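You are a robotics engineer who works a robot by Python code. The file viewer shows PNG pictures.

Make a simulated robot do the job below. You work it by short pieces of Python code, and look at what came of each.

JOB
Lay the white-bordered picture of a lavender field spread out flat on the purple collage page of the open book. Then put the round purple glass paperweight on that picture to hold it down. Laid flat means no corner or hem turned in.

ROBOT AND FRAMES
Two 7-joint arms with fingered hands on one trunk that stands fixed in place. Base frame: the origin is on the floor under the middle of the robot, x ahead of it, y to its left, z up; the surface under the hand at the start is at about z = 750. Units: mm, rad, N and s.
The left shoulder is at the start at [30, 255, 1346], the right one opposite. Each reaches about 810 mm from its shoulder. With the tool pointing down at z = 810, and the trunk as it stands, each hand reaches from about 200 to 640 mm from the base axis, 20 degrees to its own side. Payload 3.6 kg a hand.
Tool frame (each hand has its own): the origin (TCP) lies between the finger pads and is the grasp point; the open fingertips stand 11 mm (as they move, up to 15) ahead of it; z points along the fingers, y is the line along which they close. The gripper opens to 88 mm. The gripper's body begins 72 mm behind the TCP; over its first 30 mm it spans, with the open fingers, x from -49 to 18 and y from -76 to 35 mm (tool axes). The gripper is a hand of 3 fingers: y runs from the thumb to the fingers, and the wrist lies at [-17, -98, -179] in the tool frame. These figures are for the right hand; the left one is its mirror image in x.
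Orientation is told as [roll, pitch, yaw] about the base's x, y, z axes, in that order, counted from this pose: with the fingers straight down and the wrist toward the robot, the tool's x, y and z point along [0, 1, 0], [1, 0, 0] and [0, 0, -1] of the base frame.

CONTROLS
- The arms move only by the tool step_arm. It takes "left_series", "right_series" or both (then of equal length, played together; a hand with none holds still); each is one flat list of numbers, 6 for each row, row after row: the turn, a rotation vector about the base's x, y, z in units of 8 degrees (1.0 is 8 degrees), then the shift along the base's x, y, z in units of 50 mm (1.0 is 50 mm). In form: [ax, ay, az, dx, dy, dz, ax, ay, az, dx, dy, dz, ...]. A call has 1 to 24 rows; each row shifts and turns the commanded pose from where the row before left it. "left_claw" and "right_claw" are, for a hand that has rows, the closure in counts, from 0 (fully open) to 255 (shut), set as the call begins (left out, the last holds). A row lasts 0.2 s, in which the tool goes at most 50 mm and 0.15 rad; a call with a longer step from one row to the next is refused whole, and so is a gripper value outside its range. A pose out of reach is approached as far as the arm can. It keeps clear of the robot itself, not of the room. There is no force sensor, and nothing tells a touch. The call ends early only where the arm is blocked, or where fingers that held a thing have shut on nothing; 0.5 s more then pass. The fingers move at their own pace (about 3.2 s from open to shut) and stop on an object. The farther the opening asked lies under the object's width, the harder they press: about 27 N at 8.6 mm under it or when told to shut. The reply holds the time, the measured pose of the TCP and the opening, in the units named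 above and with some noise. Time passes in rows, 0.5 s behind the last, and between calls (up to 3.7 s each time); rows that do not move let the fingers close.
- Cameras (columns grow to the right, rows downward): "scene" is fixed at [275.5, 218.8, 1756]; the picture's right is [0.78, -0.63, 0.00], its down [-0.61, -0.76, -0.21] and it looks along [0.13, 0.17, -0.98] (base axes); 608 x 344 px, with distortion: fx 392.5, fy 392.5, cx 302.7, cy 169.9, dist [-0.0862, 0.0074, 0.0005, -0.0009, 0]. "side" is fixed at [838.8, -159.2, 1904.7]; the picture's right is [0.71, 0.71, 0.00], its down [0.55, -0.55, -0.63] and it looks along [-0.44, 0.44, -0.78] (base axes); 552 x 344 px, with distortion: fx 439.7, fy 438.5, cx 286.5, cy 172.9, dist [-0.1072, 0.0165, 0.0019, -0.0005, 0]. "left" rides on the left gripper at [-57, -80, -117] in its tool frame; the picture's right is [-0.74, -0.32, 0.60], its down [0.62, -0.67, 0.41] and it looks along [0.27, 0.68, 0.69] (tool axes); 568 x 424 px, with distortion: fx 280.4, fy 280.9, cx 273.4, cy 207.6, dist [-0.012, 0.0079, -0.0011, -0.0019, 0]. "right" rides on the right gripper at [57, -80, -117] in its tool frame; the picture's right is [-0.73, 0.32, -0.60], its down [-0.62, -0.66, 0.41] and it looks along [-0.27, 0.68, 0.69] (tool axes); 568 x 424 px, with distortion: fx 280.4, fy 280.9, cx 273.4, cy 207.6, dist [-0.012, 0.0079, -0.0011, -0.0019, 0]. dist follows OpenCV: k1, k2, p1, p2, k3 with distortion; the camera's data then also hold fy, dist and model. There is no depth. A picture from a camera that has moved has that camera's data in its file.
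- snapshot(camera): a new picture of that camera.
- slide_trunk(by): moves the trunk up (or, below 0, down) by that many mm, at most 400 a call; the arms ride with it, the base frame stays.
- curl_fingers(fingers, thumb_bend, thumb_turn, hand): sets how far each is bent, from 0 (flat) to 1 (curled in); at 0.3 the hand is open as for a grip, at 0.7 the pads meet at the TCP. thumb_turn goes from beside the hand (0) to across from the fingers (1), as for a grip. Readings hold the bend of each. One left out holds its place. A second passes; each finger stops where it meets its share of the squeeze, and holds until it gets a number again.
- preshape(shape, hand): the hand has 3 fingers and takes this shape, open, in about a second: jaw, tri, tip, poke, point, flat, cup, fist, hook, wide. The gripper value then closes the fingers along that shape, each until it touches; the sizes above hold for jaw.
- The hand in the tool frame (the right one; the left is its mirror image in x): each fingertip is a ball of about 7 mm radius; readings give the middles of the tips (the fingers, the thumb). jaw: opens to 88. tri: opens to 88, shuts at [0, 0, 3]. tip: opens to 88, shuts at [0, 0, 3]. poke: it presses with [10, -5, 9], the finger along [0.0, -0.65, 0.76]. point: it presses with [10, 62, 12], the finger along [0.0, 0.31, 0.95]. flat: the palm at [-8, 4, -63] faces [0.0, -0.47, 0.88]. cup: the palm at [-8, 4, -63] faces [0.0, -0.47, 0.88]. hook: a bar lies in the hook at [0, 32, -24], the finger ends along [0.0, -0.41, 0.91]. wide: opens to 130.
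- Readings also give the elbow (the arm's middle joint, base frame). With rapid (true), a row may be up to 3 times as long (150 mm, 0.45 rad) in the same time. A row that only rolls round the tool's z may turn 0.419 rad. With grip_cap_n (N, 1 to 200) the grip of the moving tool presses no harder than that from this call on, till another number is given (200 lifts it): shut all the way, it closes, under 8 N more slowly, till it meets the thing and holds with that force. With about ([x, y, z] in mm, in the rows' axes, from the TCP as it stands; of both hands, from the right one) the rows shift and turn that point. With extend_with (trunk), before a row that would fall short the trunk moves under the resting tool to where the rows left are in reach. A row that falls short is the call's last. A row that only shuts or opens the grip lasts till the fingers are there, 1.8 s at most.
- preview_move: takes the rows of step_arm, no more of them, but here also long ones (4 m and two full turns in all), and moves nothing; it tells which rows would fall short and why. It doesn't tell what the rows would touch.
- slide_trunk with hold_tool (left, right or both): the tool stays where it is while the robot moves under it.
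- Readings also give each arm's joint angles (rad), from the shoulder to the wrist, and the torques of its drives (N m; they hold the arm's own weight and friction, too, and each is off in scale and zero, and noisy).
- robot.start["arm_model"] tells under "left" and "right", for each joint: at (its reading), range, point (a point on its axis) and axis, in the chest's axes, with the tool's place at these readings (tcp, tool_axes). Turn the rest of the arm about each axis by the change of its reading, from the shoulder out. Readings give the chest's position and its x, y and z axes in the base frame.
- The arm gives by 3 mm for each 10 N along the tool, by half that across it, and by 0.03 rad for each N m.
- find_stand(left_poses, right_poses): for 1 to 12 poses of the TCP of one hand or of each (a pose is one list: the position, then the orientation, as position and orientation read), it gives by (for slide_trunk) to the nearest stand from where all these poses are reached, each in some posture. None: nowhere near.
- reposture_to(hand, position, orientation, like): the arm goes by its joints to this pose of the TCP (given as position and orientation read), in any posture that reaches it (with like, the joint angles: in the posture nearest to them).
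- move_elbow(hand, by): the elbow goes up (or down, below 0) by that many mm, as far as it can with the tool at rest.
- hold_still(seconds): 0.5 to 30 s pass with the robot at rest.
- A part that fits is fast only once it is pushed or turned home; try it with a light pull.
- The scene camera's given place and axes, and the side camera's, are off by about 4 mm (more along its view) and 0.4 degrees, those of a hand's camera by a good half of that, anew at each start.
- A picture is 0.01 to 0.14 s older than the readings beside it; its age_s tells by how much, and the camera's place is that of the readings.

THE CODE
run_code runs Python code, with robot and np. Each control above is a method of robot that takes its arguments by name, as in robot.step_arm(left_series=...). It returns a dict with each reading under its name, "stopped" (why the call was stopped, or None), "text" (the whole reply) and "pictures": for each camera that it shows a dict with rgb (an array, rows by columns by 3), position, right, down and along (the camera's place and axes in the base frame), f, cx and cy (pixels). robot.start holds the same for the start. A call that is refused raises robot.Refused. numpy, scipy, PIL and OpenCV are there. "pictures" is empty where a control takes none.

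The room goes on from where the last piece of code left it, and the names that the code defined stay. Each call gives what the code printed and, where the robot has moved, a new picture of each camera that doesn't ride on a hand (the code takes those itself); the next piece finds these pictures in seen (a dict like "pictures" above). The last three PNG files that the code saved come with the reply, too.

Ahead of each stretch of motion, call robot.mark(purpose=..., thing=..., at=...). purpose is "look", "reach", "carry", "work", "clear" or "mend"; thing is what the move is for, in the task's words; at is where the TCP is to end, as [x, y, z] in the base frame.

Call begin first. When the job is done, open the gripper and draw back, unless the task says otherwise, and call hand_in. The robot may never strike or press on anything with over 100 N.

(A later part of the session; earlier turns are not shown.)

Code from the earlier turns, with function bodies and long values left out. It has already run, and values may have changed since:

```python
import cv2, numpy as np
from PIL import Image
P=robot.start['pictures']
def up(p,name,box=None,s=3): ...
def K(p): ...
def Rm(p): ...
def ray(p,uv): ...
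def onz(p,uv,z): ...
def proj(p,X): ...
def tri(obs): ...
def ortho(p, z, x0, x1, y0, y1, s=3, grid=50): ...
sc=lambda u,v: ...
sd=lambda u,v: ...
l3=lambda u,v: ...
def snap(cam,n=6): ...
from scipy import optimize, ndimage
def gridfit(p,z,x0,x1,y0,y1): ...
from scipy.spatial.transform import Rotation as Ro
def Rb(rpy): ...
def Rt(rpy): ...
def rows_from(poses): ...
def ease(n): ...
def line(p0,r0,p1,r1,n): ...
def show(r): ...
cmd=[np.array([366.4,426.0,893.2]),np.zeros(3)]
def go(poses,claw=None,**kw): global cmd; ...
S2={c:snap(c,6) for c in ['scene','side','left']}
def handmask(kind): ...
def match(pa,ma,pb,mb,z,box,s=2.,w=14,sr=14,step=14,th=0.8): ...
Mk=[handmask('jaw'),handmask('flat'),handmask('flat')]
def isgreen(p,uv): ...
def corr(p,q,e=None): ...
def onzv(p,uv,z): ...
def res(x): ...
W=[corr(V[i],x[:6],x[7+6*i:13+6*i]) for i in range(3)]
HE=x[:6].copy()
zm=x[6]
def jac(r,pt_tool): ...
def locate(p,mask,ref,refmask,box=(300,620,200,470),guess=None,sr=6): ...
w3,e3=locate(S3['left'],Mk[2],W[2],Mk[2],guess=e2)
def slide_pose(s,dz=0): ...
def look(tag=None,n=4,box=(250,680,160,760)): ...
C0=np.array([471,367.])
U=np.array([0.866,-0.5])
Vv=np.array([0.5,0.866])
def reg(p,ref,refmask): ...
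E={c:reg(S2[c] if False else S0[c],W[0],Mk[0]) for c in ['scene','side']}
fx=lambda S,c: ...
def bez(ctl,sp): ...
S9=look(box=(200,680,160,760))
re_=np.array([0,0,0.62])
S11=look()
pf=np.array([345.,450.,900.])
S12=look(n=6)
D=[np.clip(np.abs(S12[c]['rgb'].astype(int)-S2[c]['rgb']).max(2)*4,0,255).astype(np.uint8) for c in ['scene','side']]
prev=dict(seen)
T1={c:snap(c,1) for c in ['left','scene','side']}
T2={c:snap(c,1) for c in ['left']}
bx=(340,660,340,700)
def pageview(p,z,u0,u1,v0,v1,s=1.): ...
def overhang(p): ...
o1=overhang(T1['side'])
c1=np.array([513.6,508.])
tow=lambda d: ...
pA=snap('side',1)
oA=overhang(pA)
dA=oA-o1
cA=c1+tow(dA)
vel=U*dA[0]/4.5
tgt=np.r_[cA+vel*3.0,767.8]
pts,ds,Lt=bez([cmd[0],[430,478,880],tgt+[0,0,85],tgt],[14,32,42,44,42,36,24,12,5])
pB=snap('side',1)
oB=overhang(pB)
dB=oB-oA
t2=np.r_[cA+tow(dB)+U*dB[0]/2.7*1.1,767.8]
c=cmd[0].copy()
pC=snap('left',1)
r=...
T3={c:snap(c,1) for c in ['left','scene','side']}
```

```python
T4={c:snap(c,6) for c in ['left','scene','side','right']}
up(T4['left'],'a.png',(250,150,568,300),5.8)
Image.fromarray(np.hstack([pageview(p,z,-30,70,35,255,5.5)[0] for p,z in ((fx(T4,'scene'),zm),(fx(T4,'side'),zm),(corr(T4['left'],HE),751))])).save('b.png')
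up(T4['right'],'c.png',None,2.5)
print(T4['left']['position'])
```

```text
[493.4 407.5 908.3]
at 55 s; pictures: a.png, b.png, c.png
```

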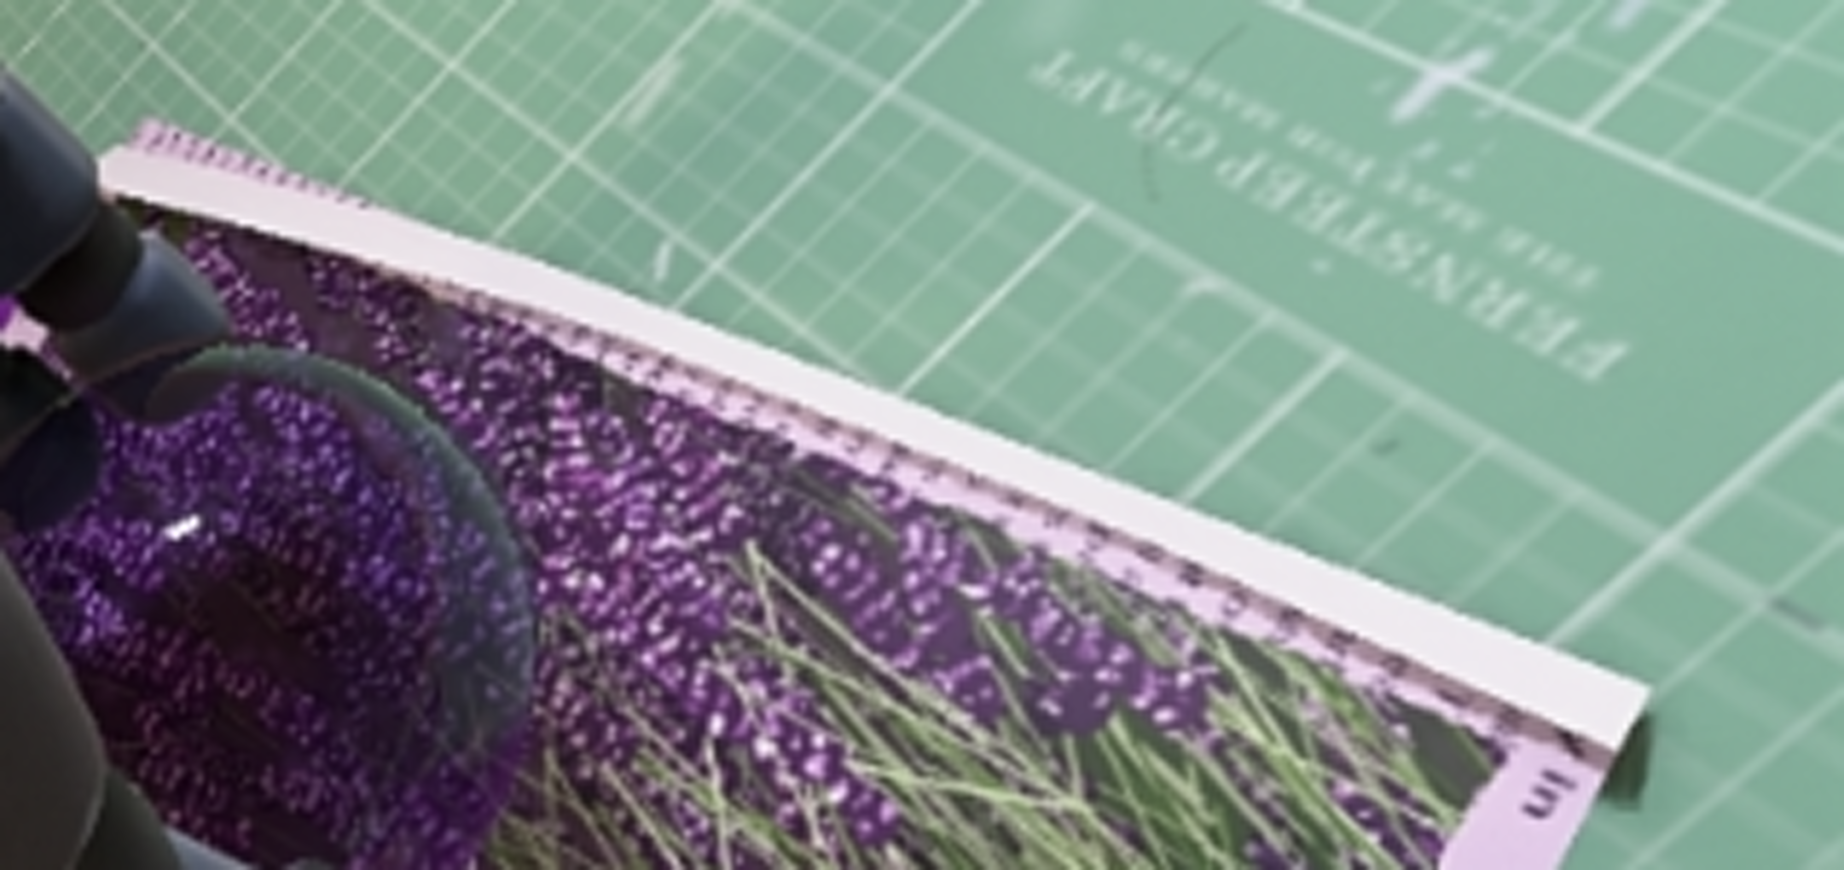

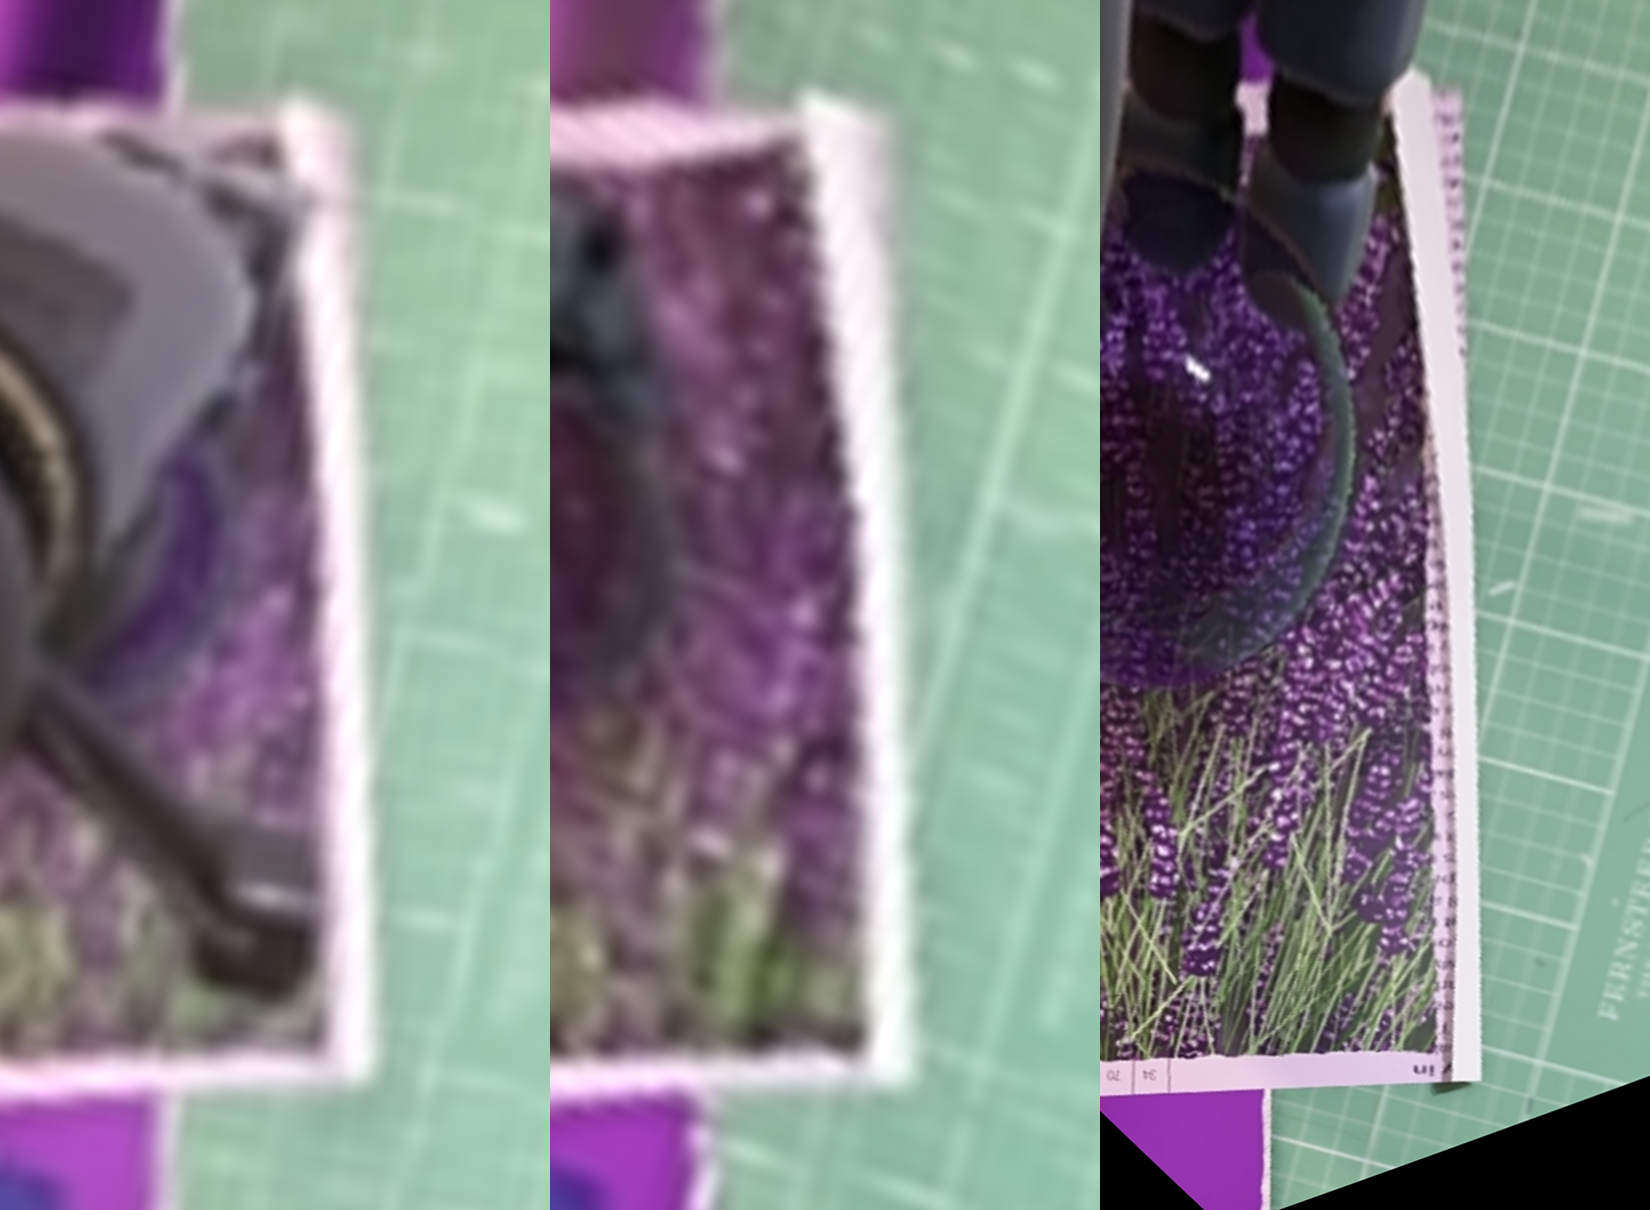

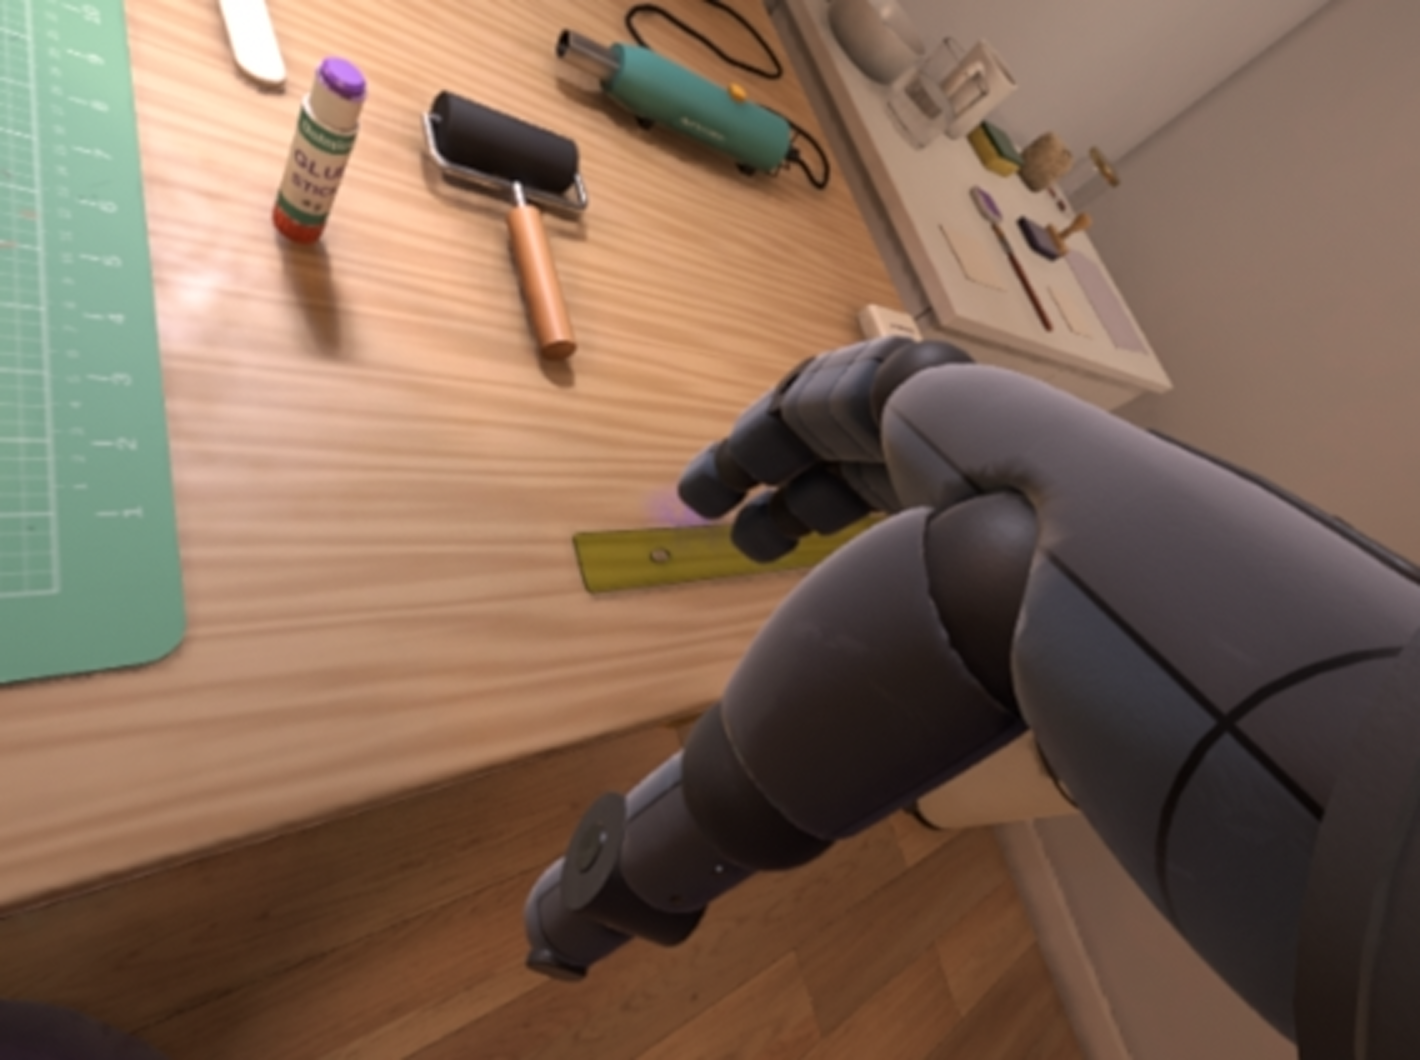

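```python
pg2=lambda u,v:C0+U*u+Vv*v
topage=lambda X:np.array([(np.array(X[:2])-C0)@U,(np.array(X[:2])-C0)@Vv,*X[2:]])
up(np.hstack([pC['rgb'][235:295,500:560],T4['left']['rgb'][250:310,495:555]]),'a.png',None,15)
up(np.hstack([pC['rgb'][140:185,240:300],T4['left']['rgb'][155:200,255:315]]),'b.png',None,15)
print(pC['position'])
for yaw in (-0.52,-0.3,-0.1,0.1):
    rr=[0,0,yaw];a=np.r_[pg2(-35,140),763];b=np.r_[pg2(-125,140),763];c=np.r_[pg2(-88,130),763]
    ps=line(*cmd,[430,320,764],re_,5)+line([430,320,764],re_,a+[0,0,30],rr,9)[1:]+[(a,rr)]+line(a,rr,b,rr,3)[1:]+[(c,[0,-0.03,yaw])]
    print(yaw,robot.preview_move(left_series=rows_from(ps))['text'])
```

```text
[492.7 409.2 884.7]
-0.52 every row is in reach
left fingertips at the last pose, as now bent (base frame): [[482.0, 498.0, 762.0], [492.0, 515.0, 762.0], [428.0, 540.0, 760.0]]
-0.3 every row is in reach
left fingertips at the last pose, as now bent (base frame): [[487.0, 504.0, 762.0], [493.0, 523.0, 762.0], [425.0, 533.0, 760.0]]
-0.1 every row is in reach
left fingertips at the last pose, as now bent (base frame): [[491.0, 510.0, 762.0], [493.0, 530.0, 762.0], [424.0, 526.0, 760.0]]
0.1 every row is in reach
left fingertips at the last pose, as now bent (base frame): [[493.0, 516.0, 762.0], [491.0, 536.0, 762.0], [424.0, 519.0, 760.0]]
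at 55 s; pictures: scene, side, a.png, b.png
```

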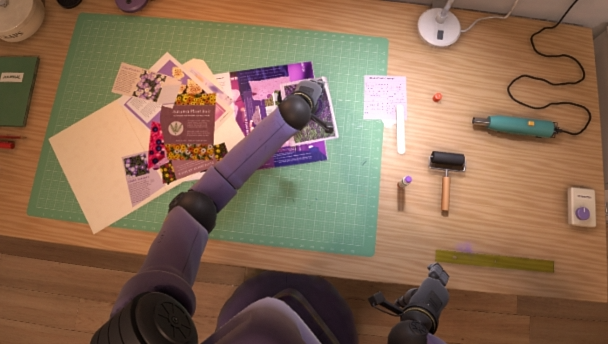

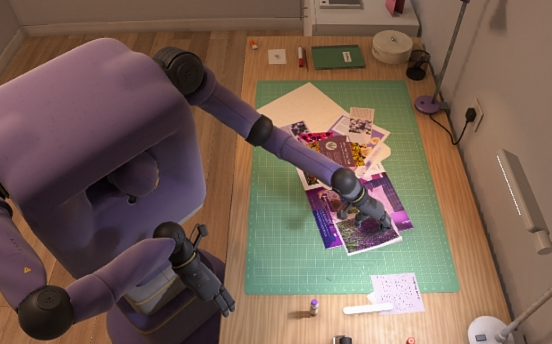

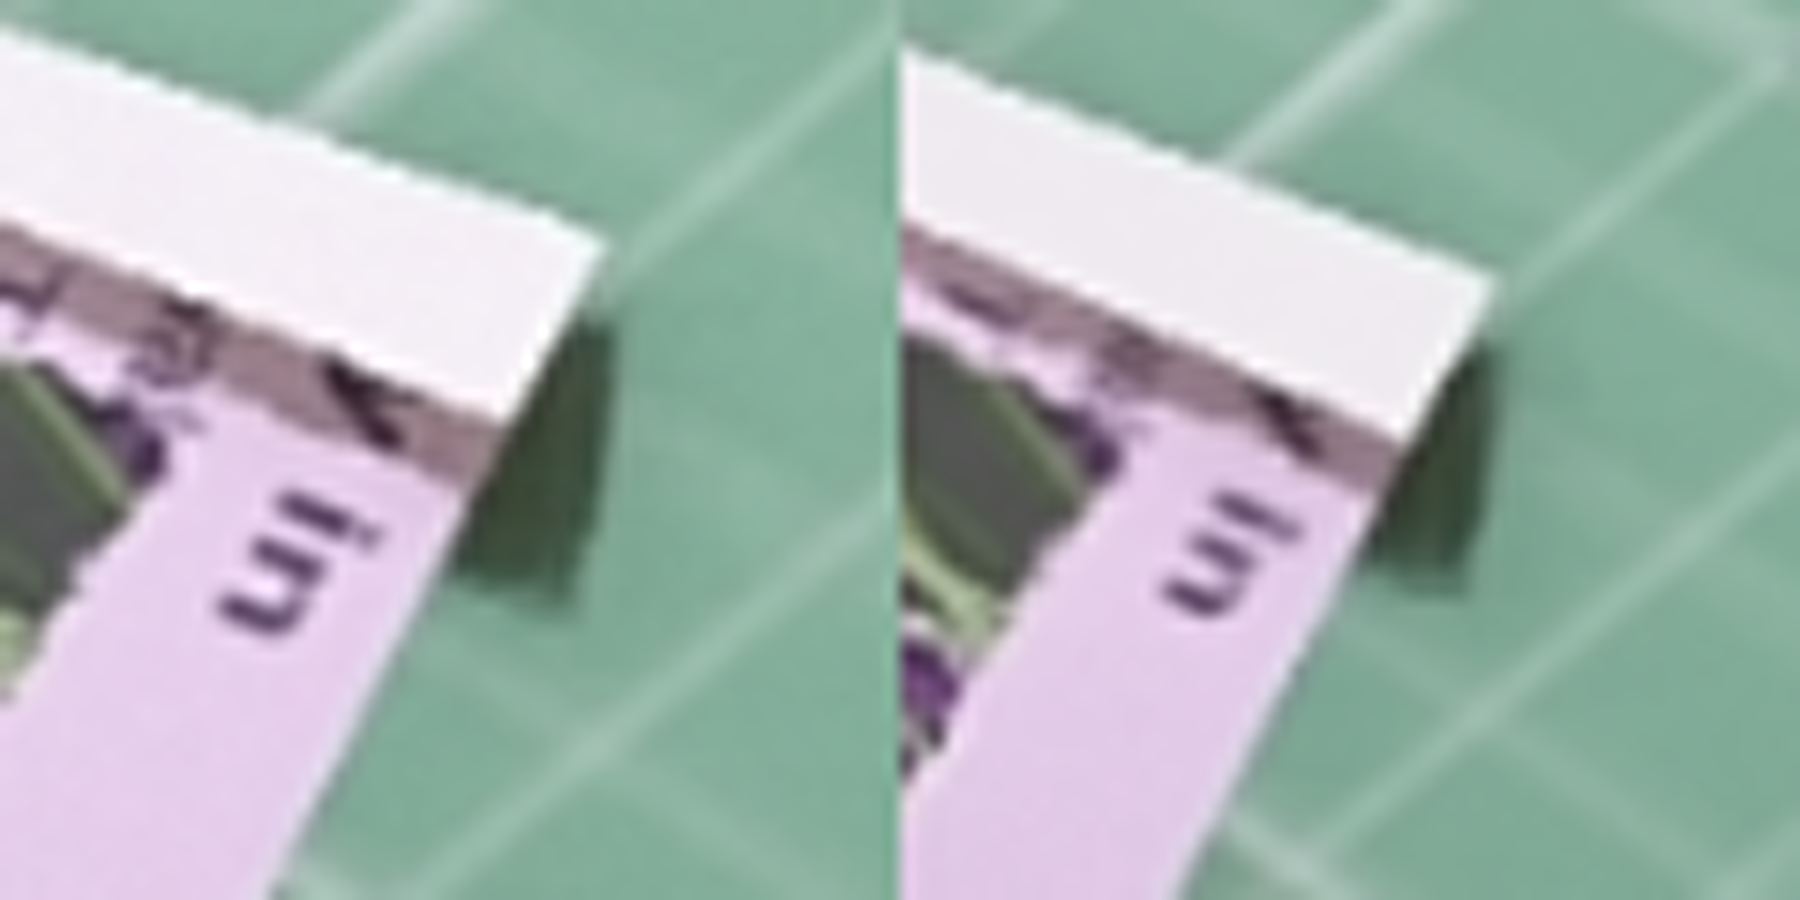

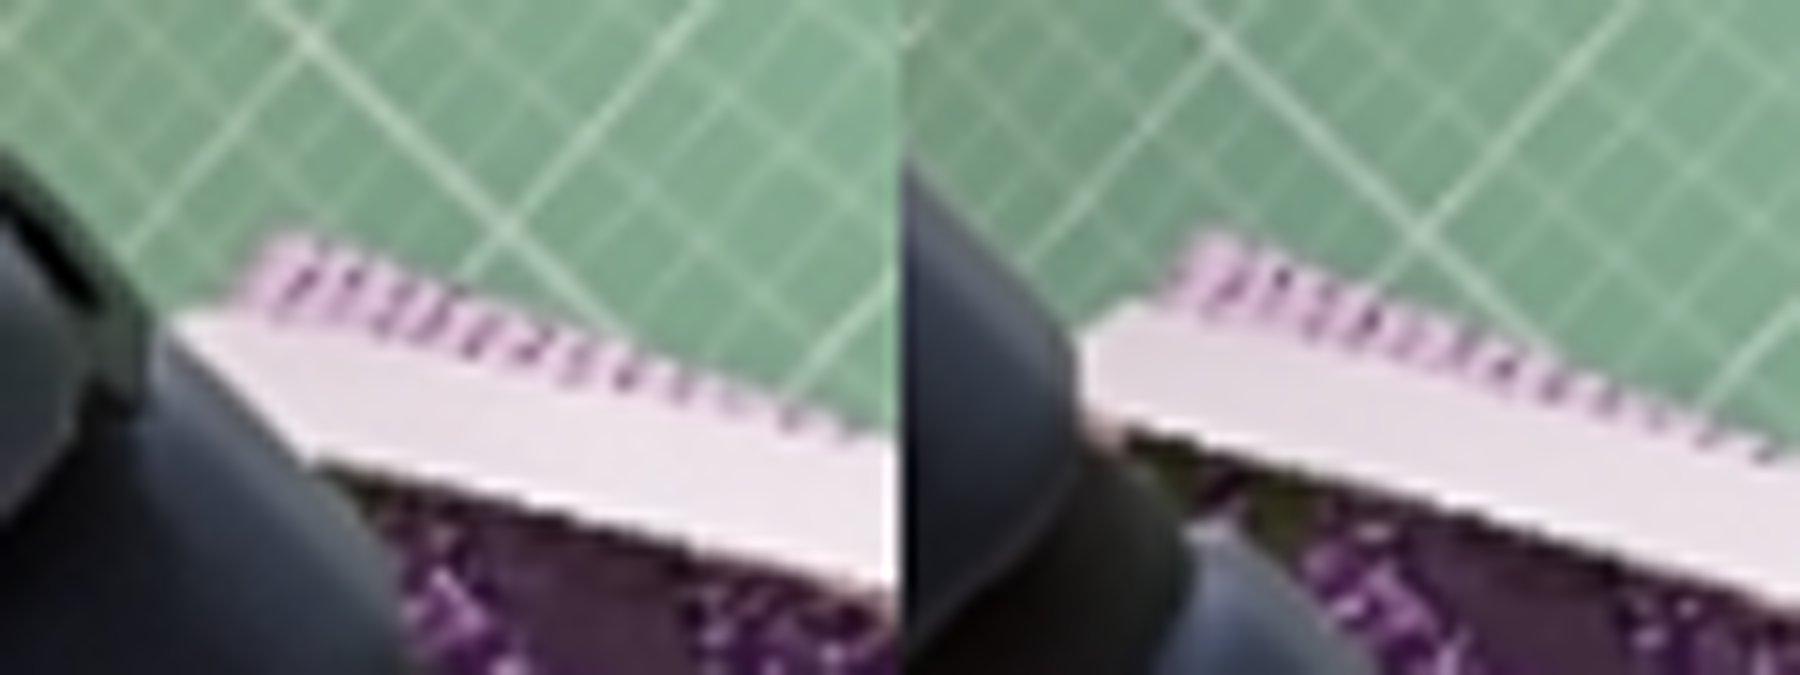

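```python
rs_=np.array([0,0,0.15]);pk=np.array([432.,318.,764.3])
robot.mark(purpose='mend',thing='round purple glass paperweight',at=[432,318,764])
pts,ds,Lt=bez([cmd[0],[480,412,805],[432,318,815],pk+[0,0,6]],[10,23,33,36,35,30,23,16,10])
r=go([tuple(cmd)]+[(p,re_+(rs_-re_)*min(1,d/0.95)) for p,d in zip(pts,ds)]+[(pk+[0,0,2],rs_),(pk,rs_)])
r=go([tuple(cmd)]*2,claw=0)
assert r['left_gripper_width']>75
rf=np.array([0,0,-0.42]);pa=np.r_[pg2(-34,138),772.]
robot.mark(purpose='mend',thing='picture of a lavender field',at=[float(round(pa[0])),float(round(pa[1])),763])
pts,ds,Lt=bez([cmd[0]+[0,0,30],cmd[0]+[0,0,62],pa+[0,0,55],pa],[20,30,35,35,33,28,20,12,5])
r=go([tuple(cmd),(cmd[0]+[0,0,11],rs_),(cmd[0]+[0,0,30],rs_)]+[(p,rs_+(rf-rs_)*d) for p,d in zip(pts,ds)],claw=195)
T5={c:snap(c,5) for c in ['left','scene','side']};print(T5['left']['position'])
up(T5['left'],'a.png',None,2.8)
Image.fromarray(np.hstack([pageview(fx(T5,c),zm+4,-230,70,-110,300,2.4)[0] for c in ('scene','side')])).save('b.png')
```

```text
None {'time_s': 57.6, 'left_position': [429.5, 316.4, 765.9], 'left_orientation': [0.0, 0.003, 0.155], 'left_gripper_width': 52.9, 'left_shape': 'jaw', 'left_bend': [0.46, 0.46, 1.0], 'left_fingertips': [[-10.0, 32.8, 2.7], [10.1, 32.9, 3.0], [-0.5, -35.8, 2.8]], 'left_joint angles': [-0.017, 0.485, -0.227, 1.813, 0.126, -1.03, 0.552], 'left_joint torques': [6.48, 3.62, 3.3, 5.32, -0.31, 0.54, 0.05], 'left_elbow': [48.1, 393.7, 964.3], 'chest position': [30.2, 0.7, 1247.6]}
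cmd [432.  318.  764.3] [0.   0.   0.15] err [-2.5 -1.6  1.6]
tips [[463.4, 311.6, 763.1], [460.4, 331.5, 762.8], [394.2, 310.4, 763.2]]
None {'time_s': 59.1, 'left_position': [431.0, 316.9, 764.4], 'left_orientation': [0.0, 0.003, 0.155], 'left_gripper_width': 82.3, 'left_shape': 'jaw', 'left_bend': [0.3, 0.35, 0.97], 'left_fingertips': [[-10.0, 51.8, 4.6], [9.7, 51.3, 3.7], [0.7, -52.3, 0.3]], 'left_joint angles': [-0.017, 0.483, -0.229, 1.81, 0.126, -1.028, 0.552], 'left_joint torques': [5.09, 4.17, 2.98, 4.87, -0.16, 0.39, 0.03], 'left_elbow': [48.1, 393.7, 964.3], 'chest position': [30.0, 0.6, 1247.6]}
cmd [432.  318.  764.3] [0.   0.   0.15] err [-1.  -1.1  0.1]
tips [[483.7, 315.0, 759.6], [480.2, 334.4, 760.5], [379.2, 309.5, 764.3]]
None {'time_s': 61.7, 'left_position': [509.3, 503.0, 773.2], 'left_orientation': [0.001, -0.003, -0.42], 'left_gripper_width': 20.2, 'left_shape': 'jaw', 'left_bend': [0.61, 0.61, 1.0], 'left_fingertips': [[-9.8, 17.0, 2.9], [9.8, 16.8, 2.9], [0.7, -17.7, 2.7]], 'left_joint angles': [0.476, 0.756, -0.279, 0.916, 1.358, -0.866, -0.944], 'left_joint torques': [9.74, 7.93, 3.63, 3.11, 0.24, 0.26, 0.07], 'left_elbow': [164.7, 463.4, 1043.4], 'chest position': [30.4, 1.3, 1247.6]}
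cmd [510.6 503.5 772. ] [ 0.    0.   -0.42] err [-1.3 -0.5  1.2]
tips [[520.8, 487.1, 770.3], [528.6, 505.1, 770.4], [493.4, 510.9, 770.4]]
[412.4 483.7 889. ]
at 62 s; pictures: scene, side, a.png, b.png
```

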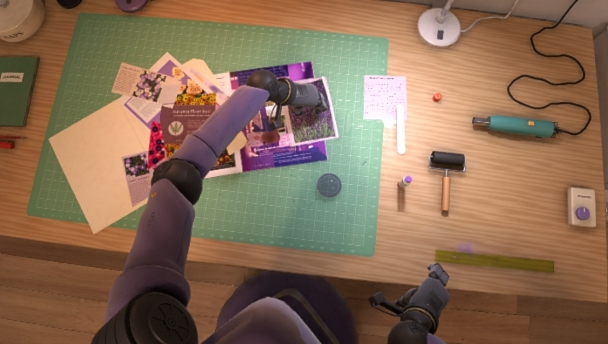

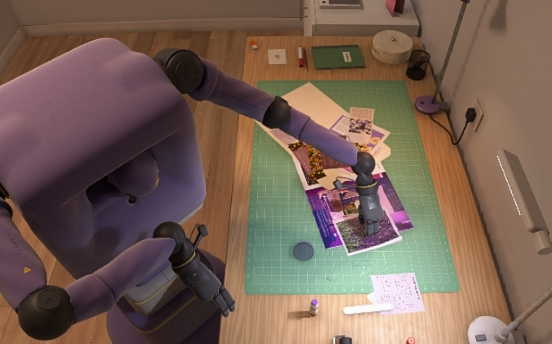

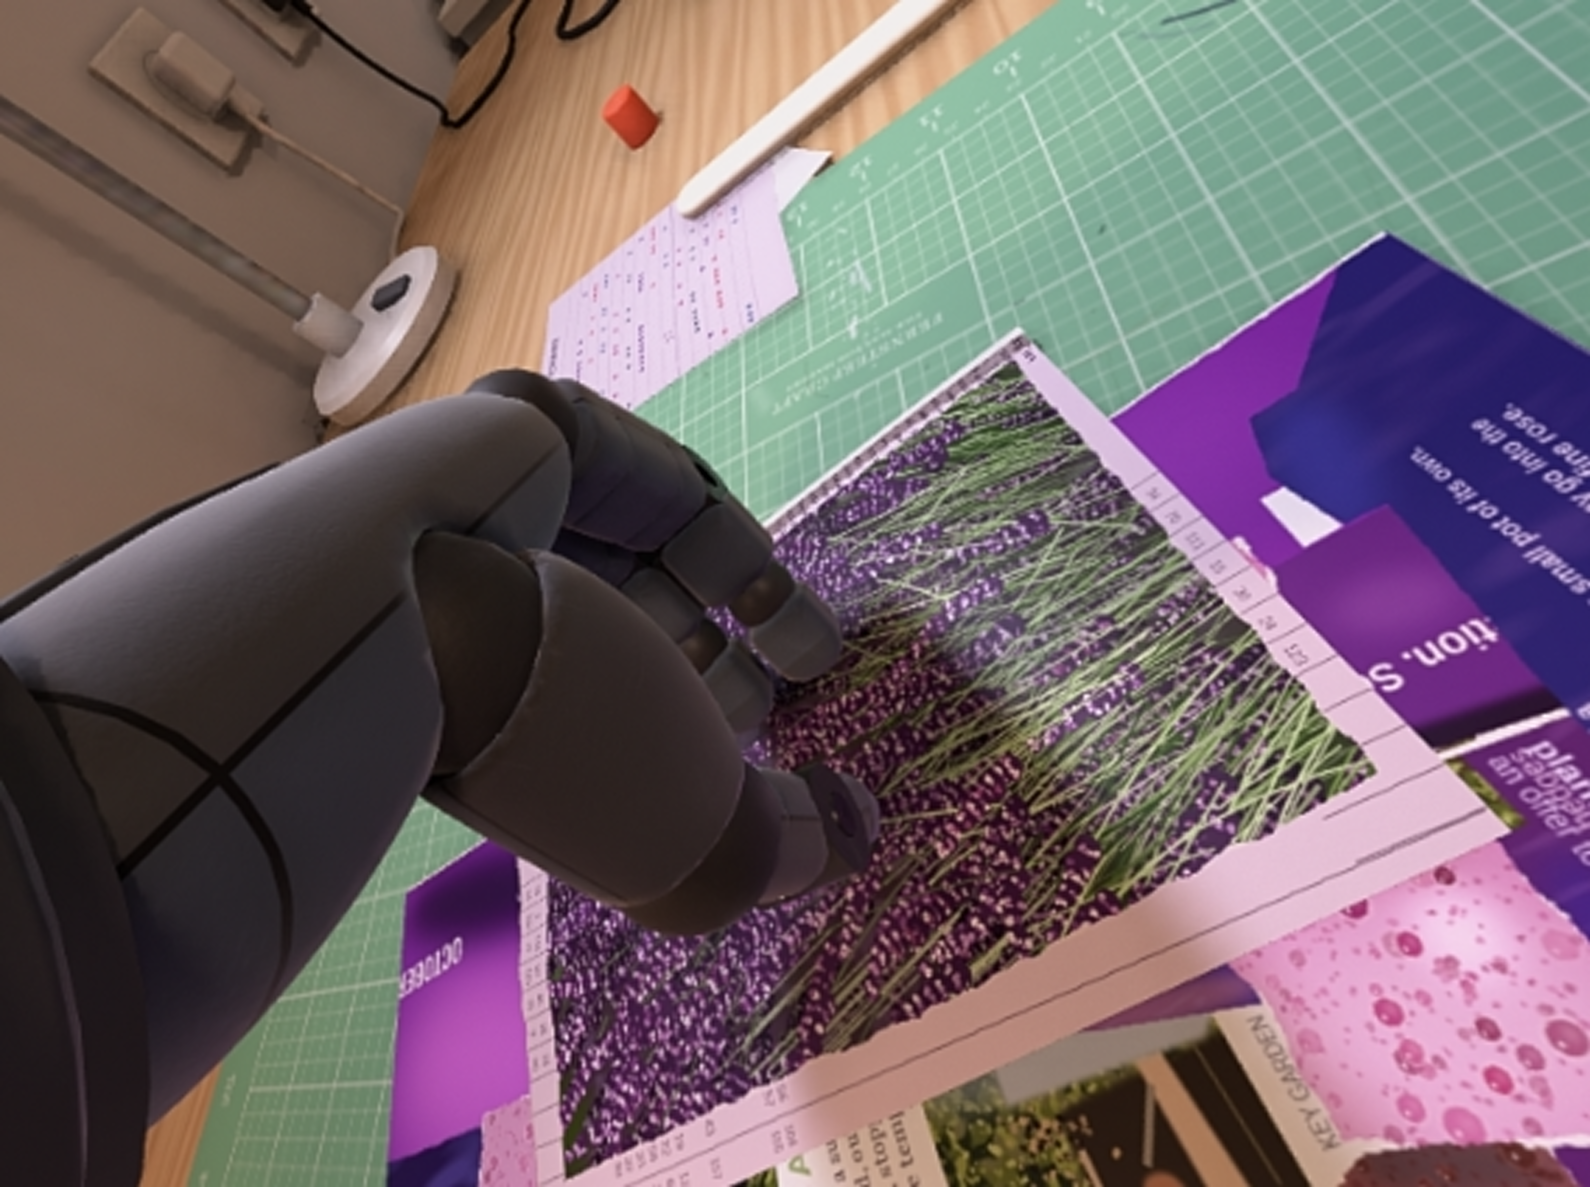

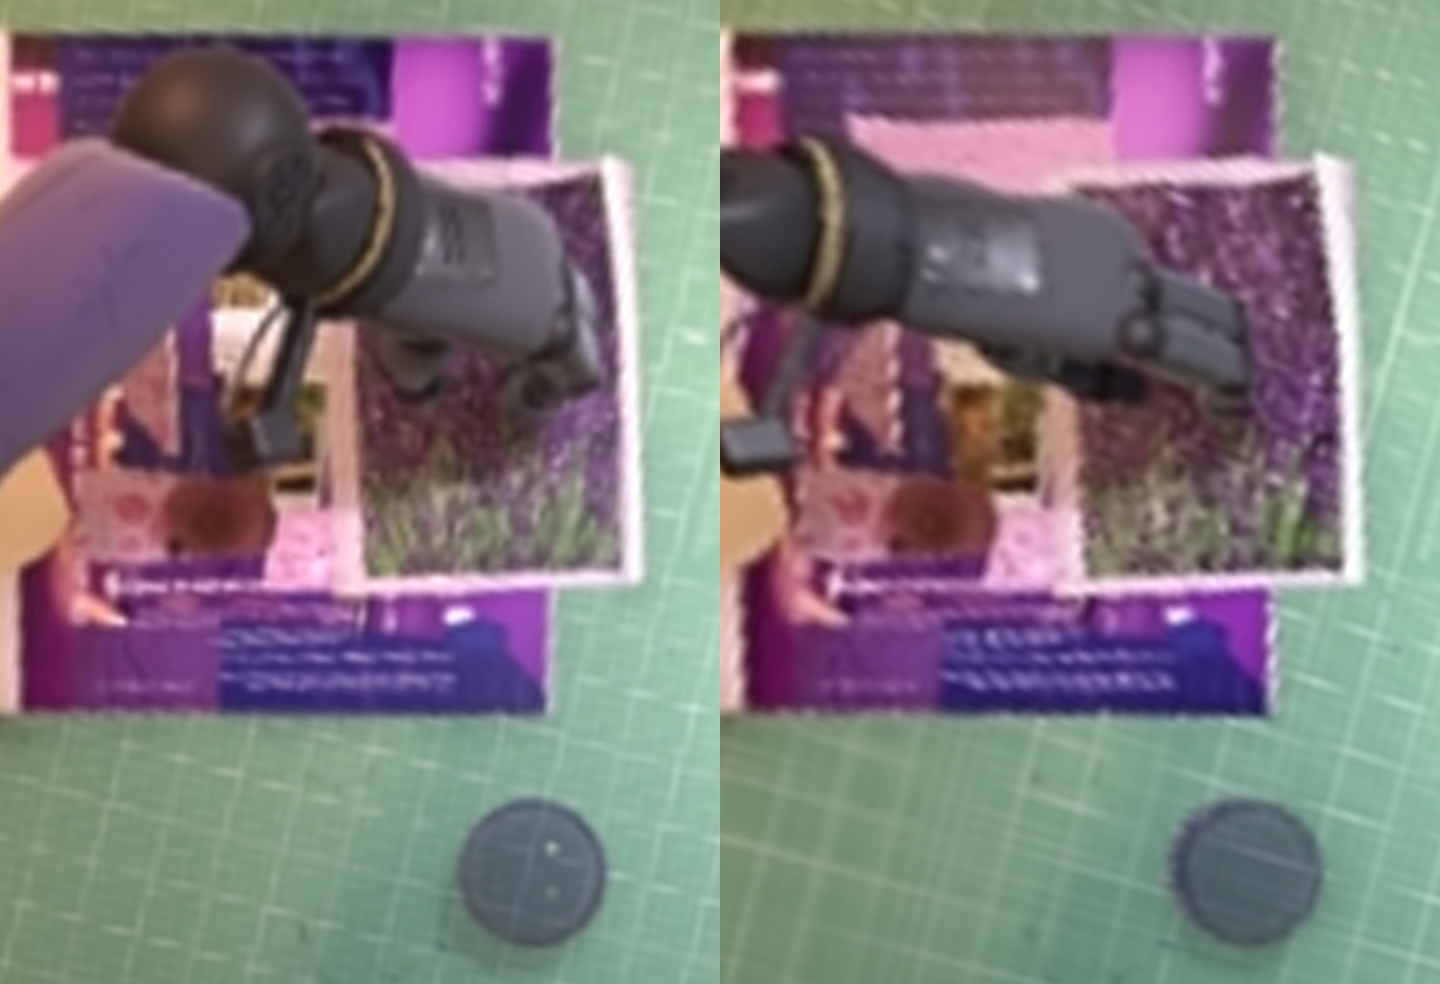

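```python
Rc=np.array([[-0.74,-0.32,0.60],[0.62,-0.67,0.41],[0.27,0.68,0.69]])
Rc=Rm(P['left'])@Rt(robot.start['left_orientation'])   # camera axes in the tool frame
def toolpose(w):
    Rn=Ro.from_rotvec(HE[:3]).as_matrix().T@Rm(w); T=Rn.T@Rc
    return w['position']-Rn.T@HE[3:]-T@np.array([-57,-80,-117.]),T
def tipsW(w,ft):
    o,T=toolpose(w); return o+np.array(ft)@T.T
print('contact ref',tipsW(w3,[[-9.6,89.4,-18.5],[9.4,89.6,-18.8]]).round(2))
def locate2(p,z0=2.,excl=None):
    g=np.array([0,0,0,0,0,z0])
    for it in range(2):
        p0=corr(p,HE,g)
        ms=match(W[1],Mk[1],p0,Mk[0],zm+1.5,(290,660,250,730),sr=7 if it==0 else 6)
        Xa=[];ub=[]
        for m in ms:
            q=topage(m[2])
            if q[0]<-10 and 10<q[1]<270 and q[0]>-195: Xa.append(onz(W[1],m[0],zm+3.45));ub.append(m[1])
            elif isgreen(W[1],m[0]) and isgreen(p0,m[1]): Xa.append(onz(W[1],m[0],zm));ub.append(m[1])
        Xa=np.array(Xa);ub=np.array(ub)
        so=optimize.least_squares(lambda e:(proj(corr(p,HE,e),Xa)-ub).ravel(),g,loss='cauchy',f_scale=0.4,x_scale='jac');g=so.x
    print(len(Xa),g.round(4),np.median(abs(so.fun)).round(2))
    return corr(p,HE,g)
w5=locate2(T5['left']);print(np.array([topage(t) for t in tipsW(w5,r['left_fingertips'])]).round(2))
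w=locate2(S11['left']);print('TCP at first release',toolpose(w)[0].round(2))
w=locate2(S9['left']);print('TCP at first grip',toolpose(w)[0].round(2))
w=locate2(pC);print('TCP at second grip',toolpose(w)[0].round(2))
```

```text
contact ref [[463.07 381.33 762.83]
 [450.72 395.77 763.06]]
180 [-0.0007 -0.0017  0.     -0.2171 -1.2165  0.7264] 0.1
[[-16.56 127.64 770.23]
 [-18.8  147.12 770.22]
 [-52.17 134.48 770.27]]
85 [ 0.002   0.0016 -0.0006 -0.2856 -1.7029  1.0009] 0.2
TCP at first release [452.26 537.85 772.03]
213 [0.0018 0.0007 0.001  0.022  0.0636 1.2323] 0.06
TCP at first grip [353.26 303.84 768.41]
107 [ 0.0004  0.0038  0.0007 -0.2061 -1.4695  1.467 ] 0.11
TCP at second grip [524.24 500.6  769.08]
at 62 s; pictures: none, as the robot has not moved
```

```python
zc=763.7
robot.mark(purpose='mend',thing='picture of a lavender field',at=[float(round(v)) for v in np.r_[pg2(-124,136),zc]])
ps=[tuple(cmd),(np.r_[pg2(-34,138),767],rf),(np.r_[pg2(-34,138),zc+0.3],rf)]
for s in np.cumsum([1.5,7,14,18,18,16,11,4.5])/90: ps.append((np.r_[pg2(-34-90*s,138-2*s),zc],rf+[0,0,-0.035*s]))
r=go(ps)
def look2(n=5):
    T={c:snap(c,n) for c in ['left','scene','side']}
    up(T['left'],'a.png',None,2.8)
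    Image.fromarray(np.hstack([pageview(fx(T,c),zm+4,-230,50,-10,300,2.6)[0] for c in ('scene','side')])).save('b.png')
    return T
T6=look2()
w6=locate2(T6['left']);print(np.array([topage(t) for t in tipsW(w6,r['left_fingertips'])]).round(2))
```

```text
None {'time_s': 64.1, 'left_position': [433.6, 546.2, 768.2], 'left_orientation': [0.004, 0.0, -0.453], 'left_gripper_width': 21.3, 'left_shape': 'jaw', 'left_bend': [0.61, 0.6, 1.0], 'left_fingertips': [[-10.4, 18.1, 2.6], [10.2, 17.5, 2.6], [0.7, -18.6, 2.0]], 'left_joint angles': [0.194, 0.876, -0.124, 1.054, 1.522, -0.871, -1.075], 'left_joint torques': [3.76, 9.35, 3.4, 1.32, -0.1, -0.07, -0.09], 'left_elbow': [100.1, 495.9, 1047.7], 'chest position': [30.1, 0.9, 1247.6]}
cmd [431.6 546.8 763.7] [ 0.     0.    -0.455] err [ 2.  -0.6  4.5]
tips [[445.3, 528.9, 765.6], [453.8, 547.7, 765.6], [417.2, 555.0, 766.2]]
344 [ 0.0029 -0.0014 -0.0004  0.2767 -0.7066  1.8256] 0.1
[[-103.32  125.69  765.35]
 [-105.4   146.19  765.44]
 [-140.72  134.12  765.95]]
at 64 s; pictures: scene, side, a.png, b.png
```

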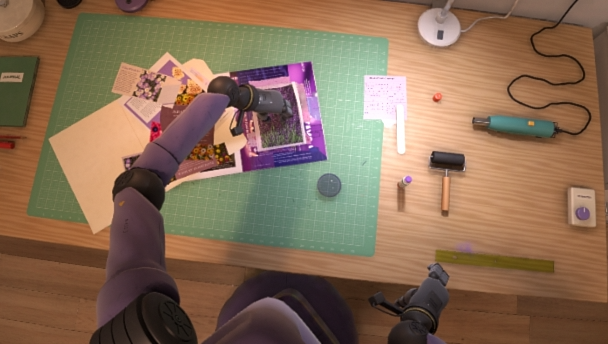

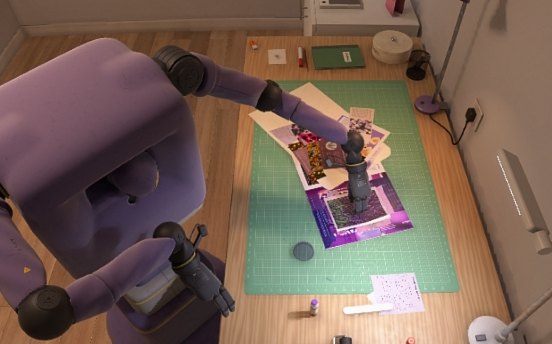

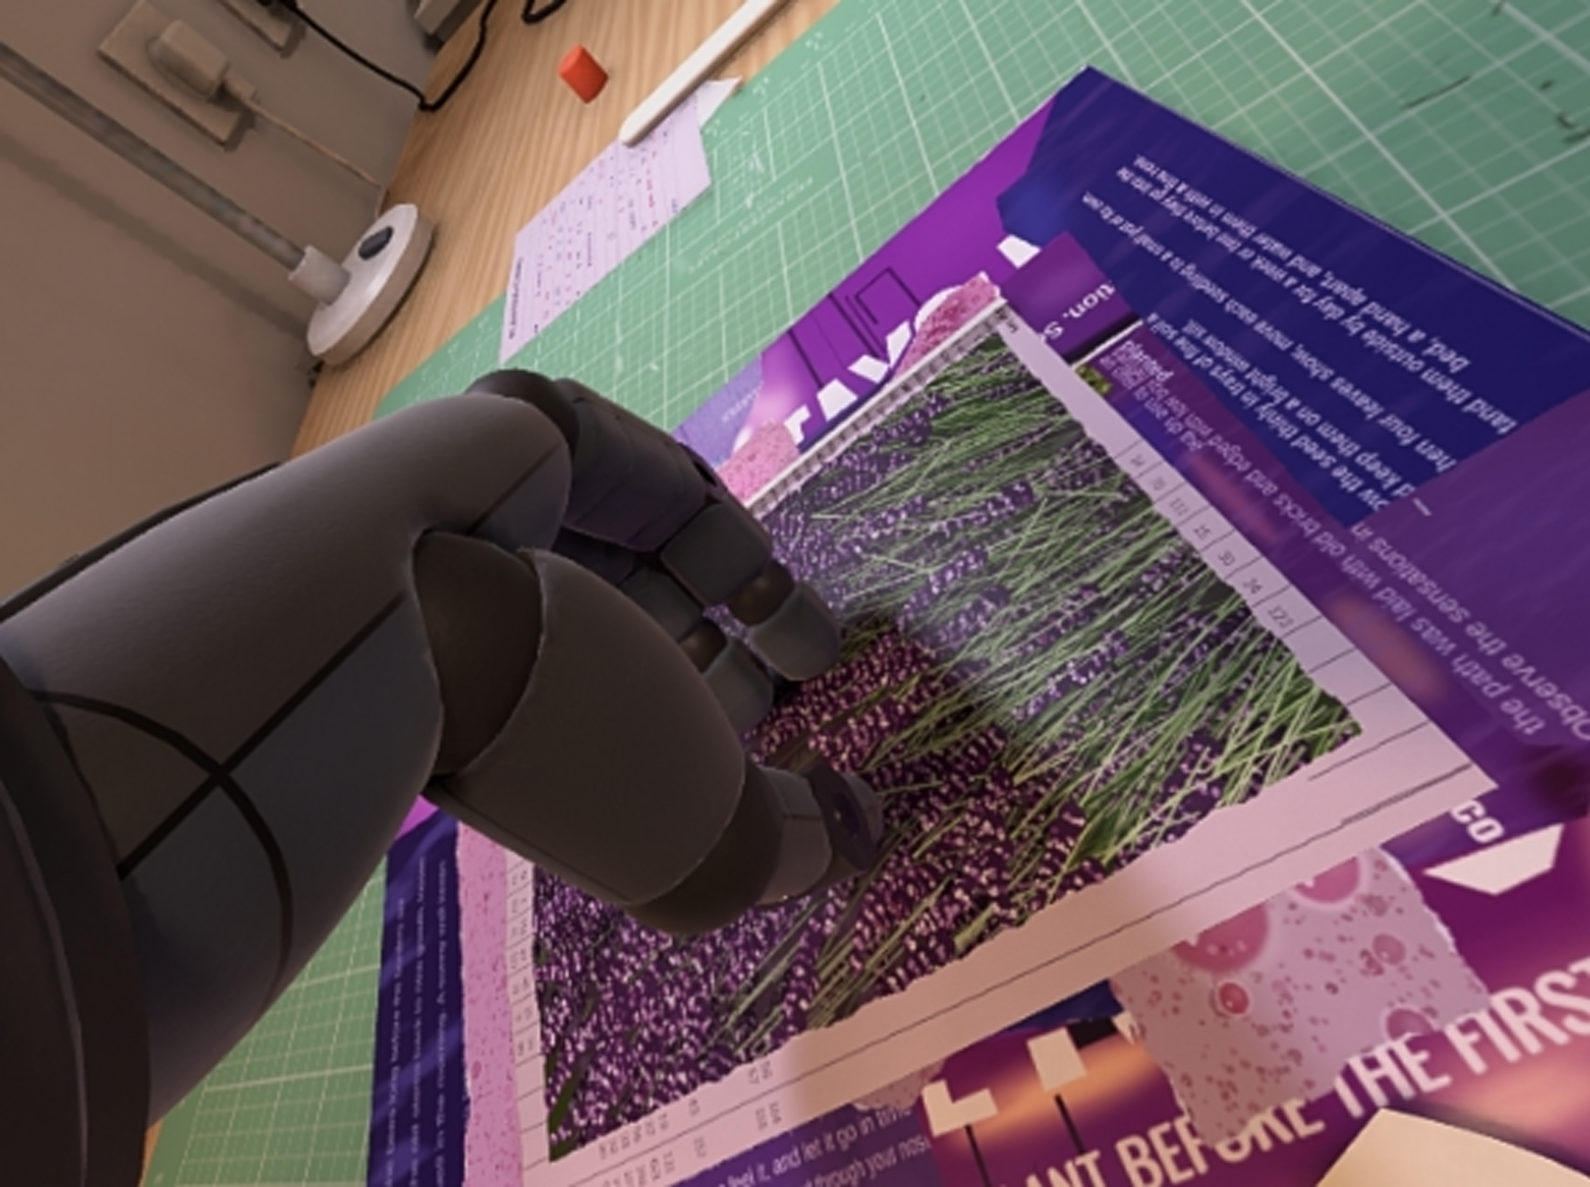

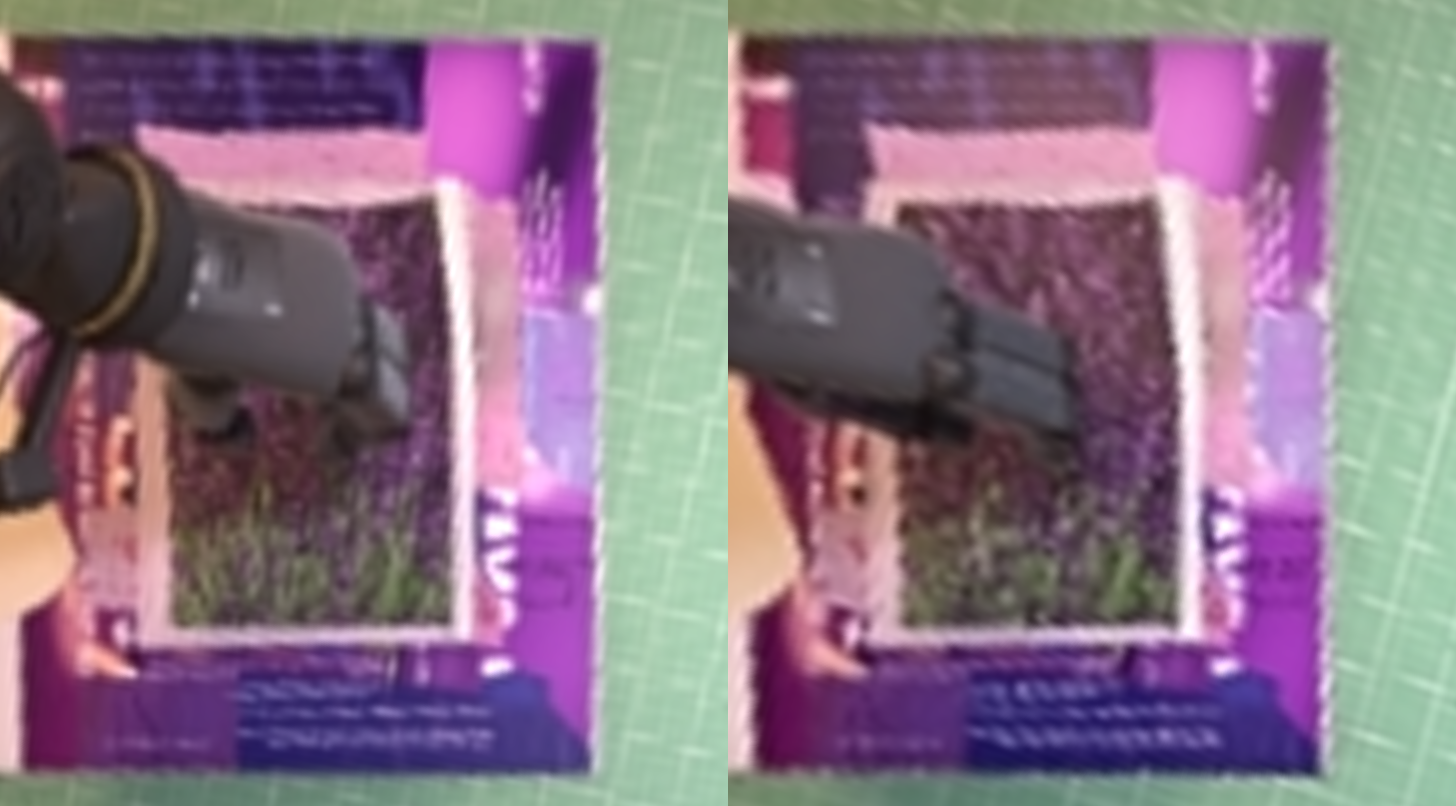

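```python
rq=np.array([0,0.06,-0.51])
tipj=np.array([0,51.2,3.2])
def tippose(u,v,z,rr=None):
    rr=rq if rr is None else rr
    return (np.r_[pg2(u,v),z]-Rt(rr)@tipj,rr)
e=tippose(-70,128,768)
robot.mark(purpose='mend',thing='folded hem of the picture',at=[float(round(v)) for v in tippose(-45,128,767)[0]])
m=cmd[0]+[0,0,10]
r=go([tuple(cmd),(m,cmd[1])]+line(m,cmd[1],*e,4)[1:],claw=0)
T7=look2()
w7=locate2(T7['left']);print(np.array([topage(t) for t in tipsW(w7,[[-10,51.2,3.2],[10,51.2,3.2],[0,-52,1]])]).round(2),topage(w7['position']))
Image.fromarray(np.hstack([pageview(w,zm+3.8,-80,-30,40,140,9)[0] for w in (w6,w7,fx(T7,'scene'),fx(T7,'side'))])).save('c.png')
```

```text
None {'time_s': 65.3, 'left_position': [428.5, 536.9, 775.5], 'left_orientation': [0.0, 0.058, -0.508], 'left_gripper_width': 81.3, 'left_shape': 'jaw', 'left_bend': [0.3, 0.36, 0.98], 'left_fingertips': [[-9.9, 51.3, 3.7], [10.0, 52.2, 3.9], [0.5, -51.9, 1.5]], 'left_joint angles': [0.202, 0.908, -0.166, 1.114, 1.475, -0.92, -1.014], 'left_joint torques': [6.87, 10.57, 4.5, 3.02, 0.27, 0.04, 0.07], 'left_elbow': [101.4, 494.6, 1055.1], 'chest position': [30.2, 1.4, 1247.6]}
cmd [429.9 537.7 774.3] [ 0.    0.06 -0.51] err [-1.4 -0.8  1.2]
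tips [[468.2, 503.4, 768.8], [478.7, 520.4, 768.6], [383.4, 562.6, 777.0]]
369 [ 0.0002 -0.0022 -0.0007 -0.4464 -1.1784  0.9768] 0.09
[[ -69.84  116.27  769.59]
 [ -70.14  136.27  769.58]
 [-172.88  124.68  777.64]] [-192.40181954   69.8565755   897.05865012]
at 69 s; pictures: scene, side, a.png, b.png, c.png
```

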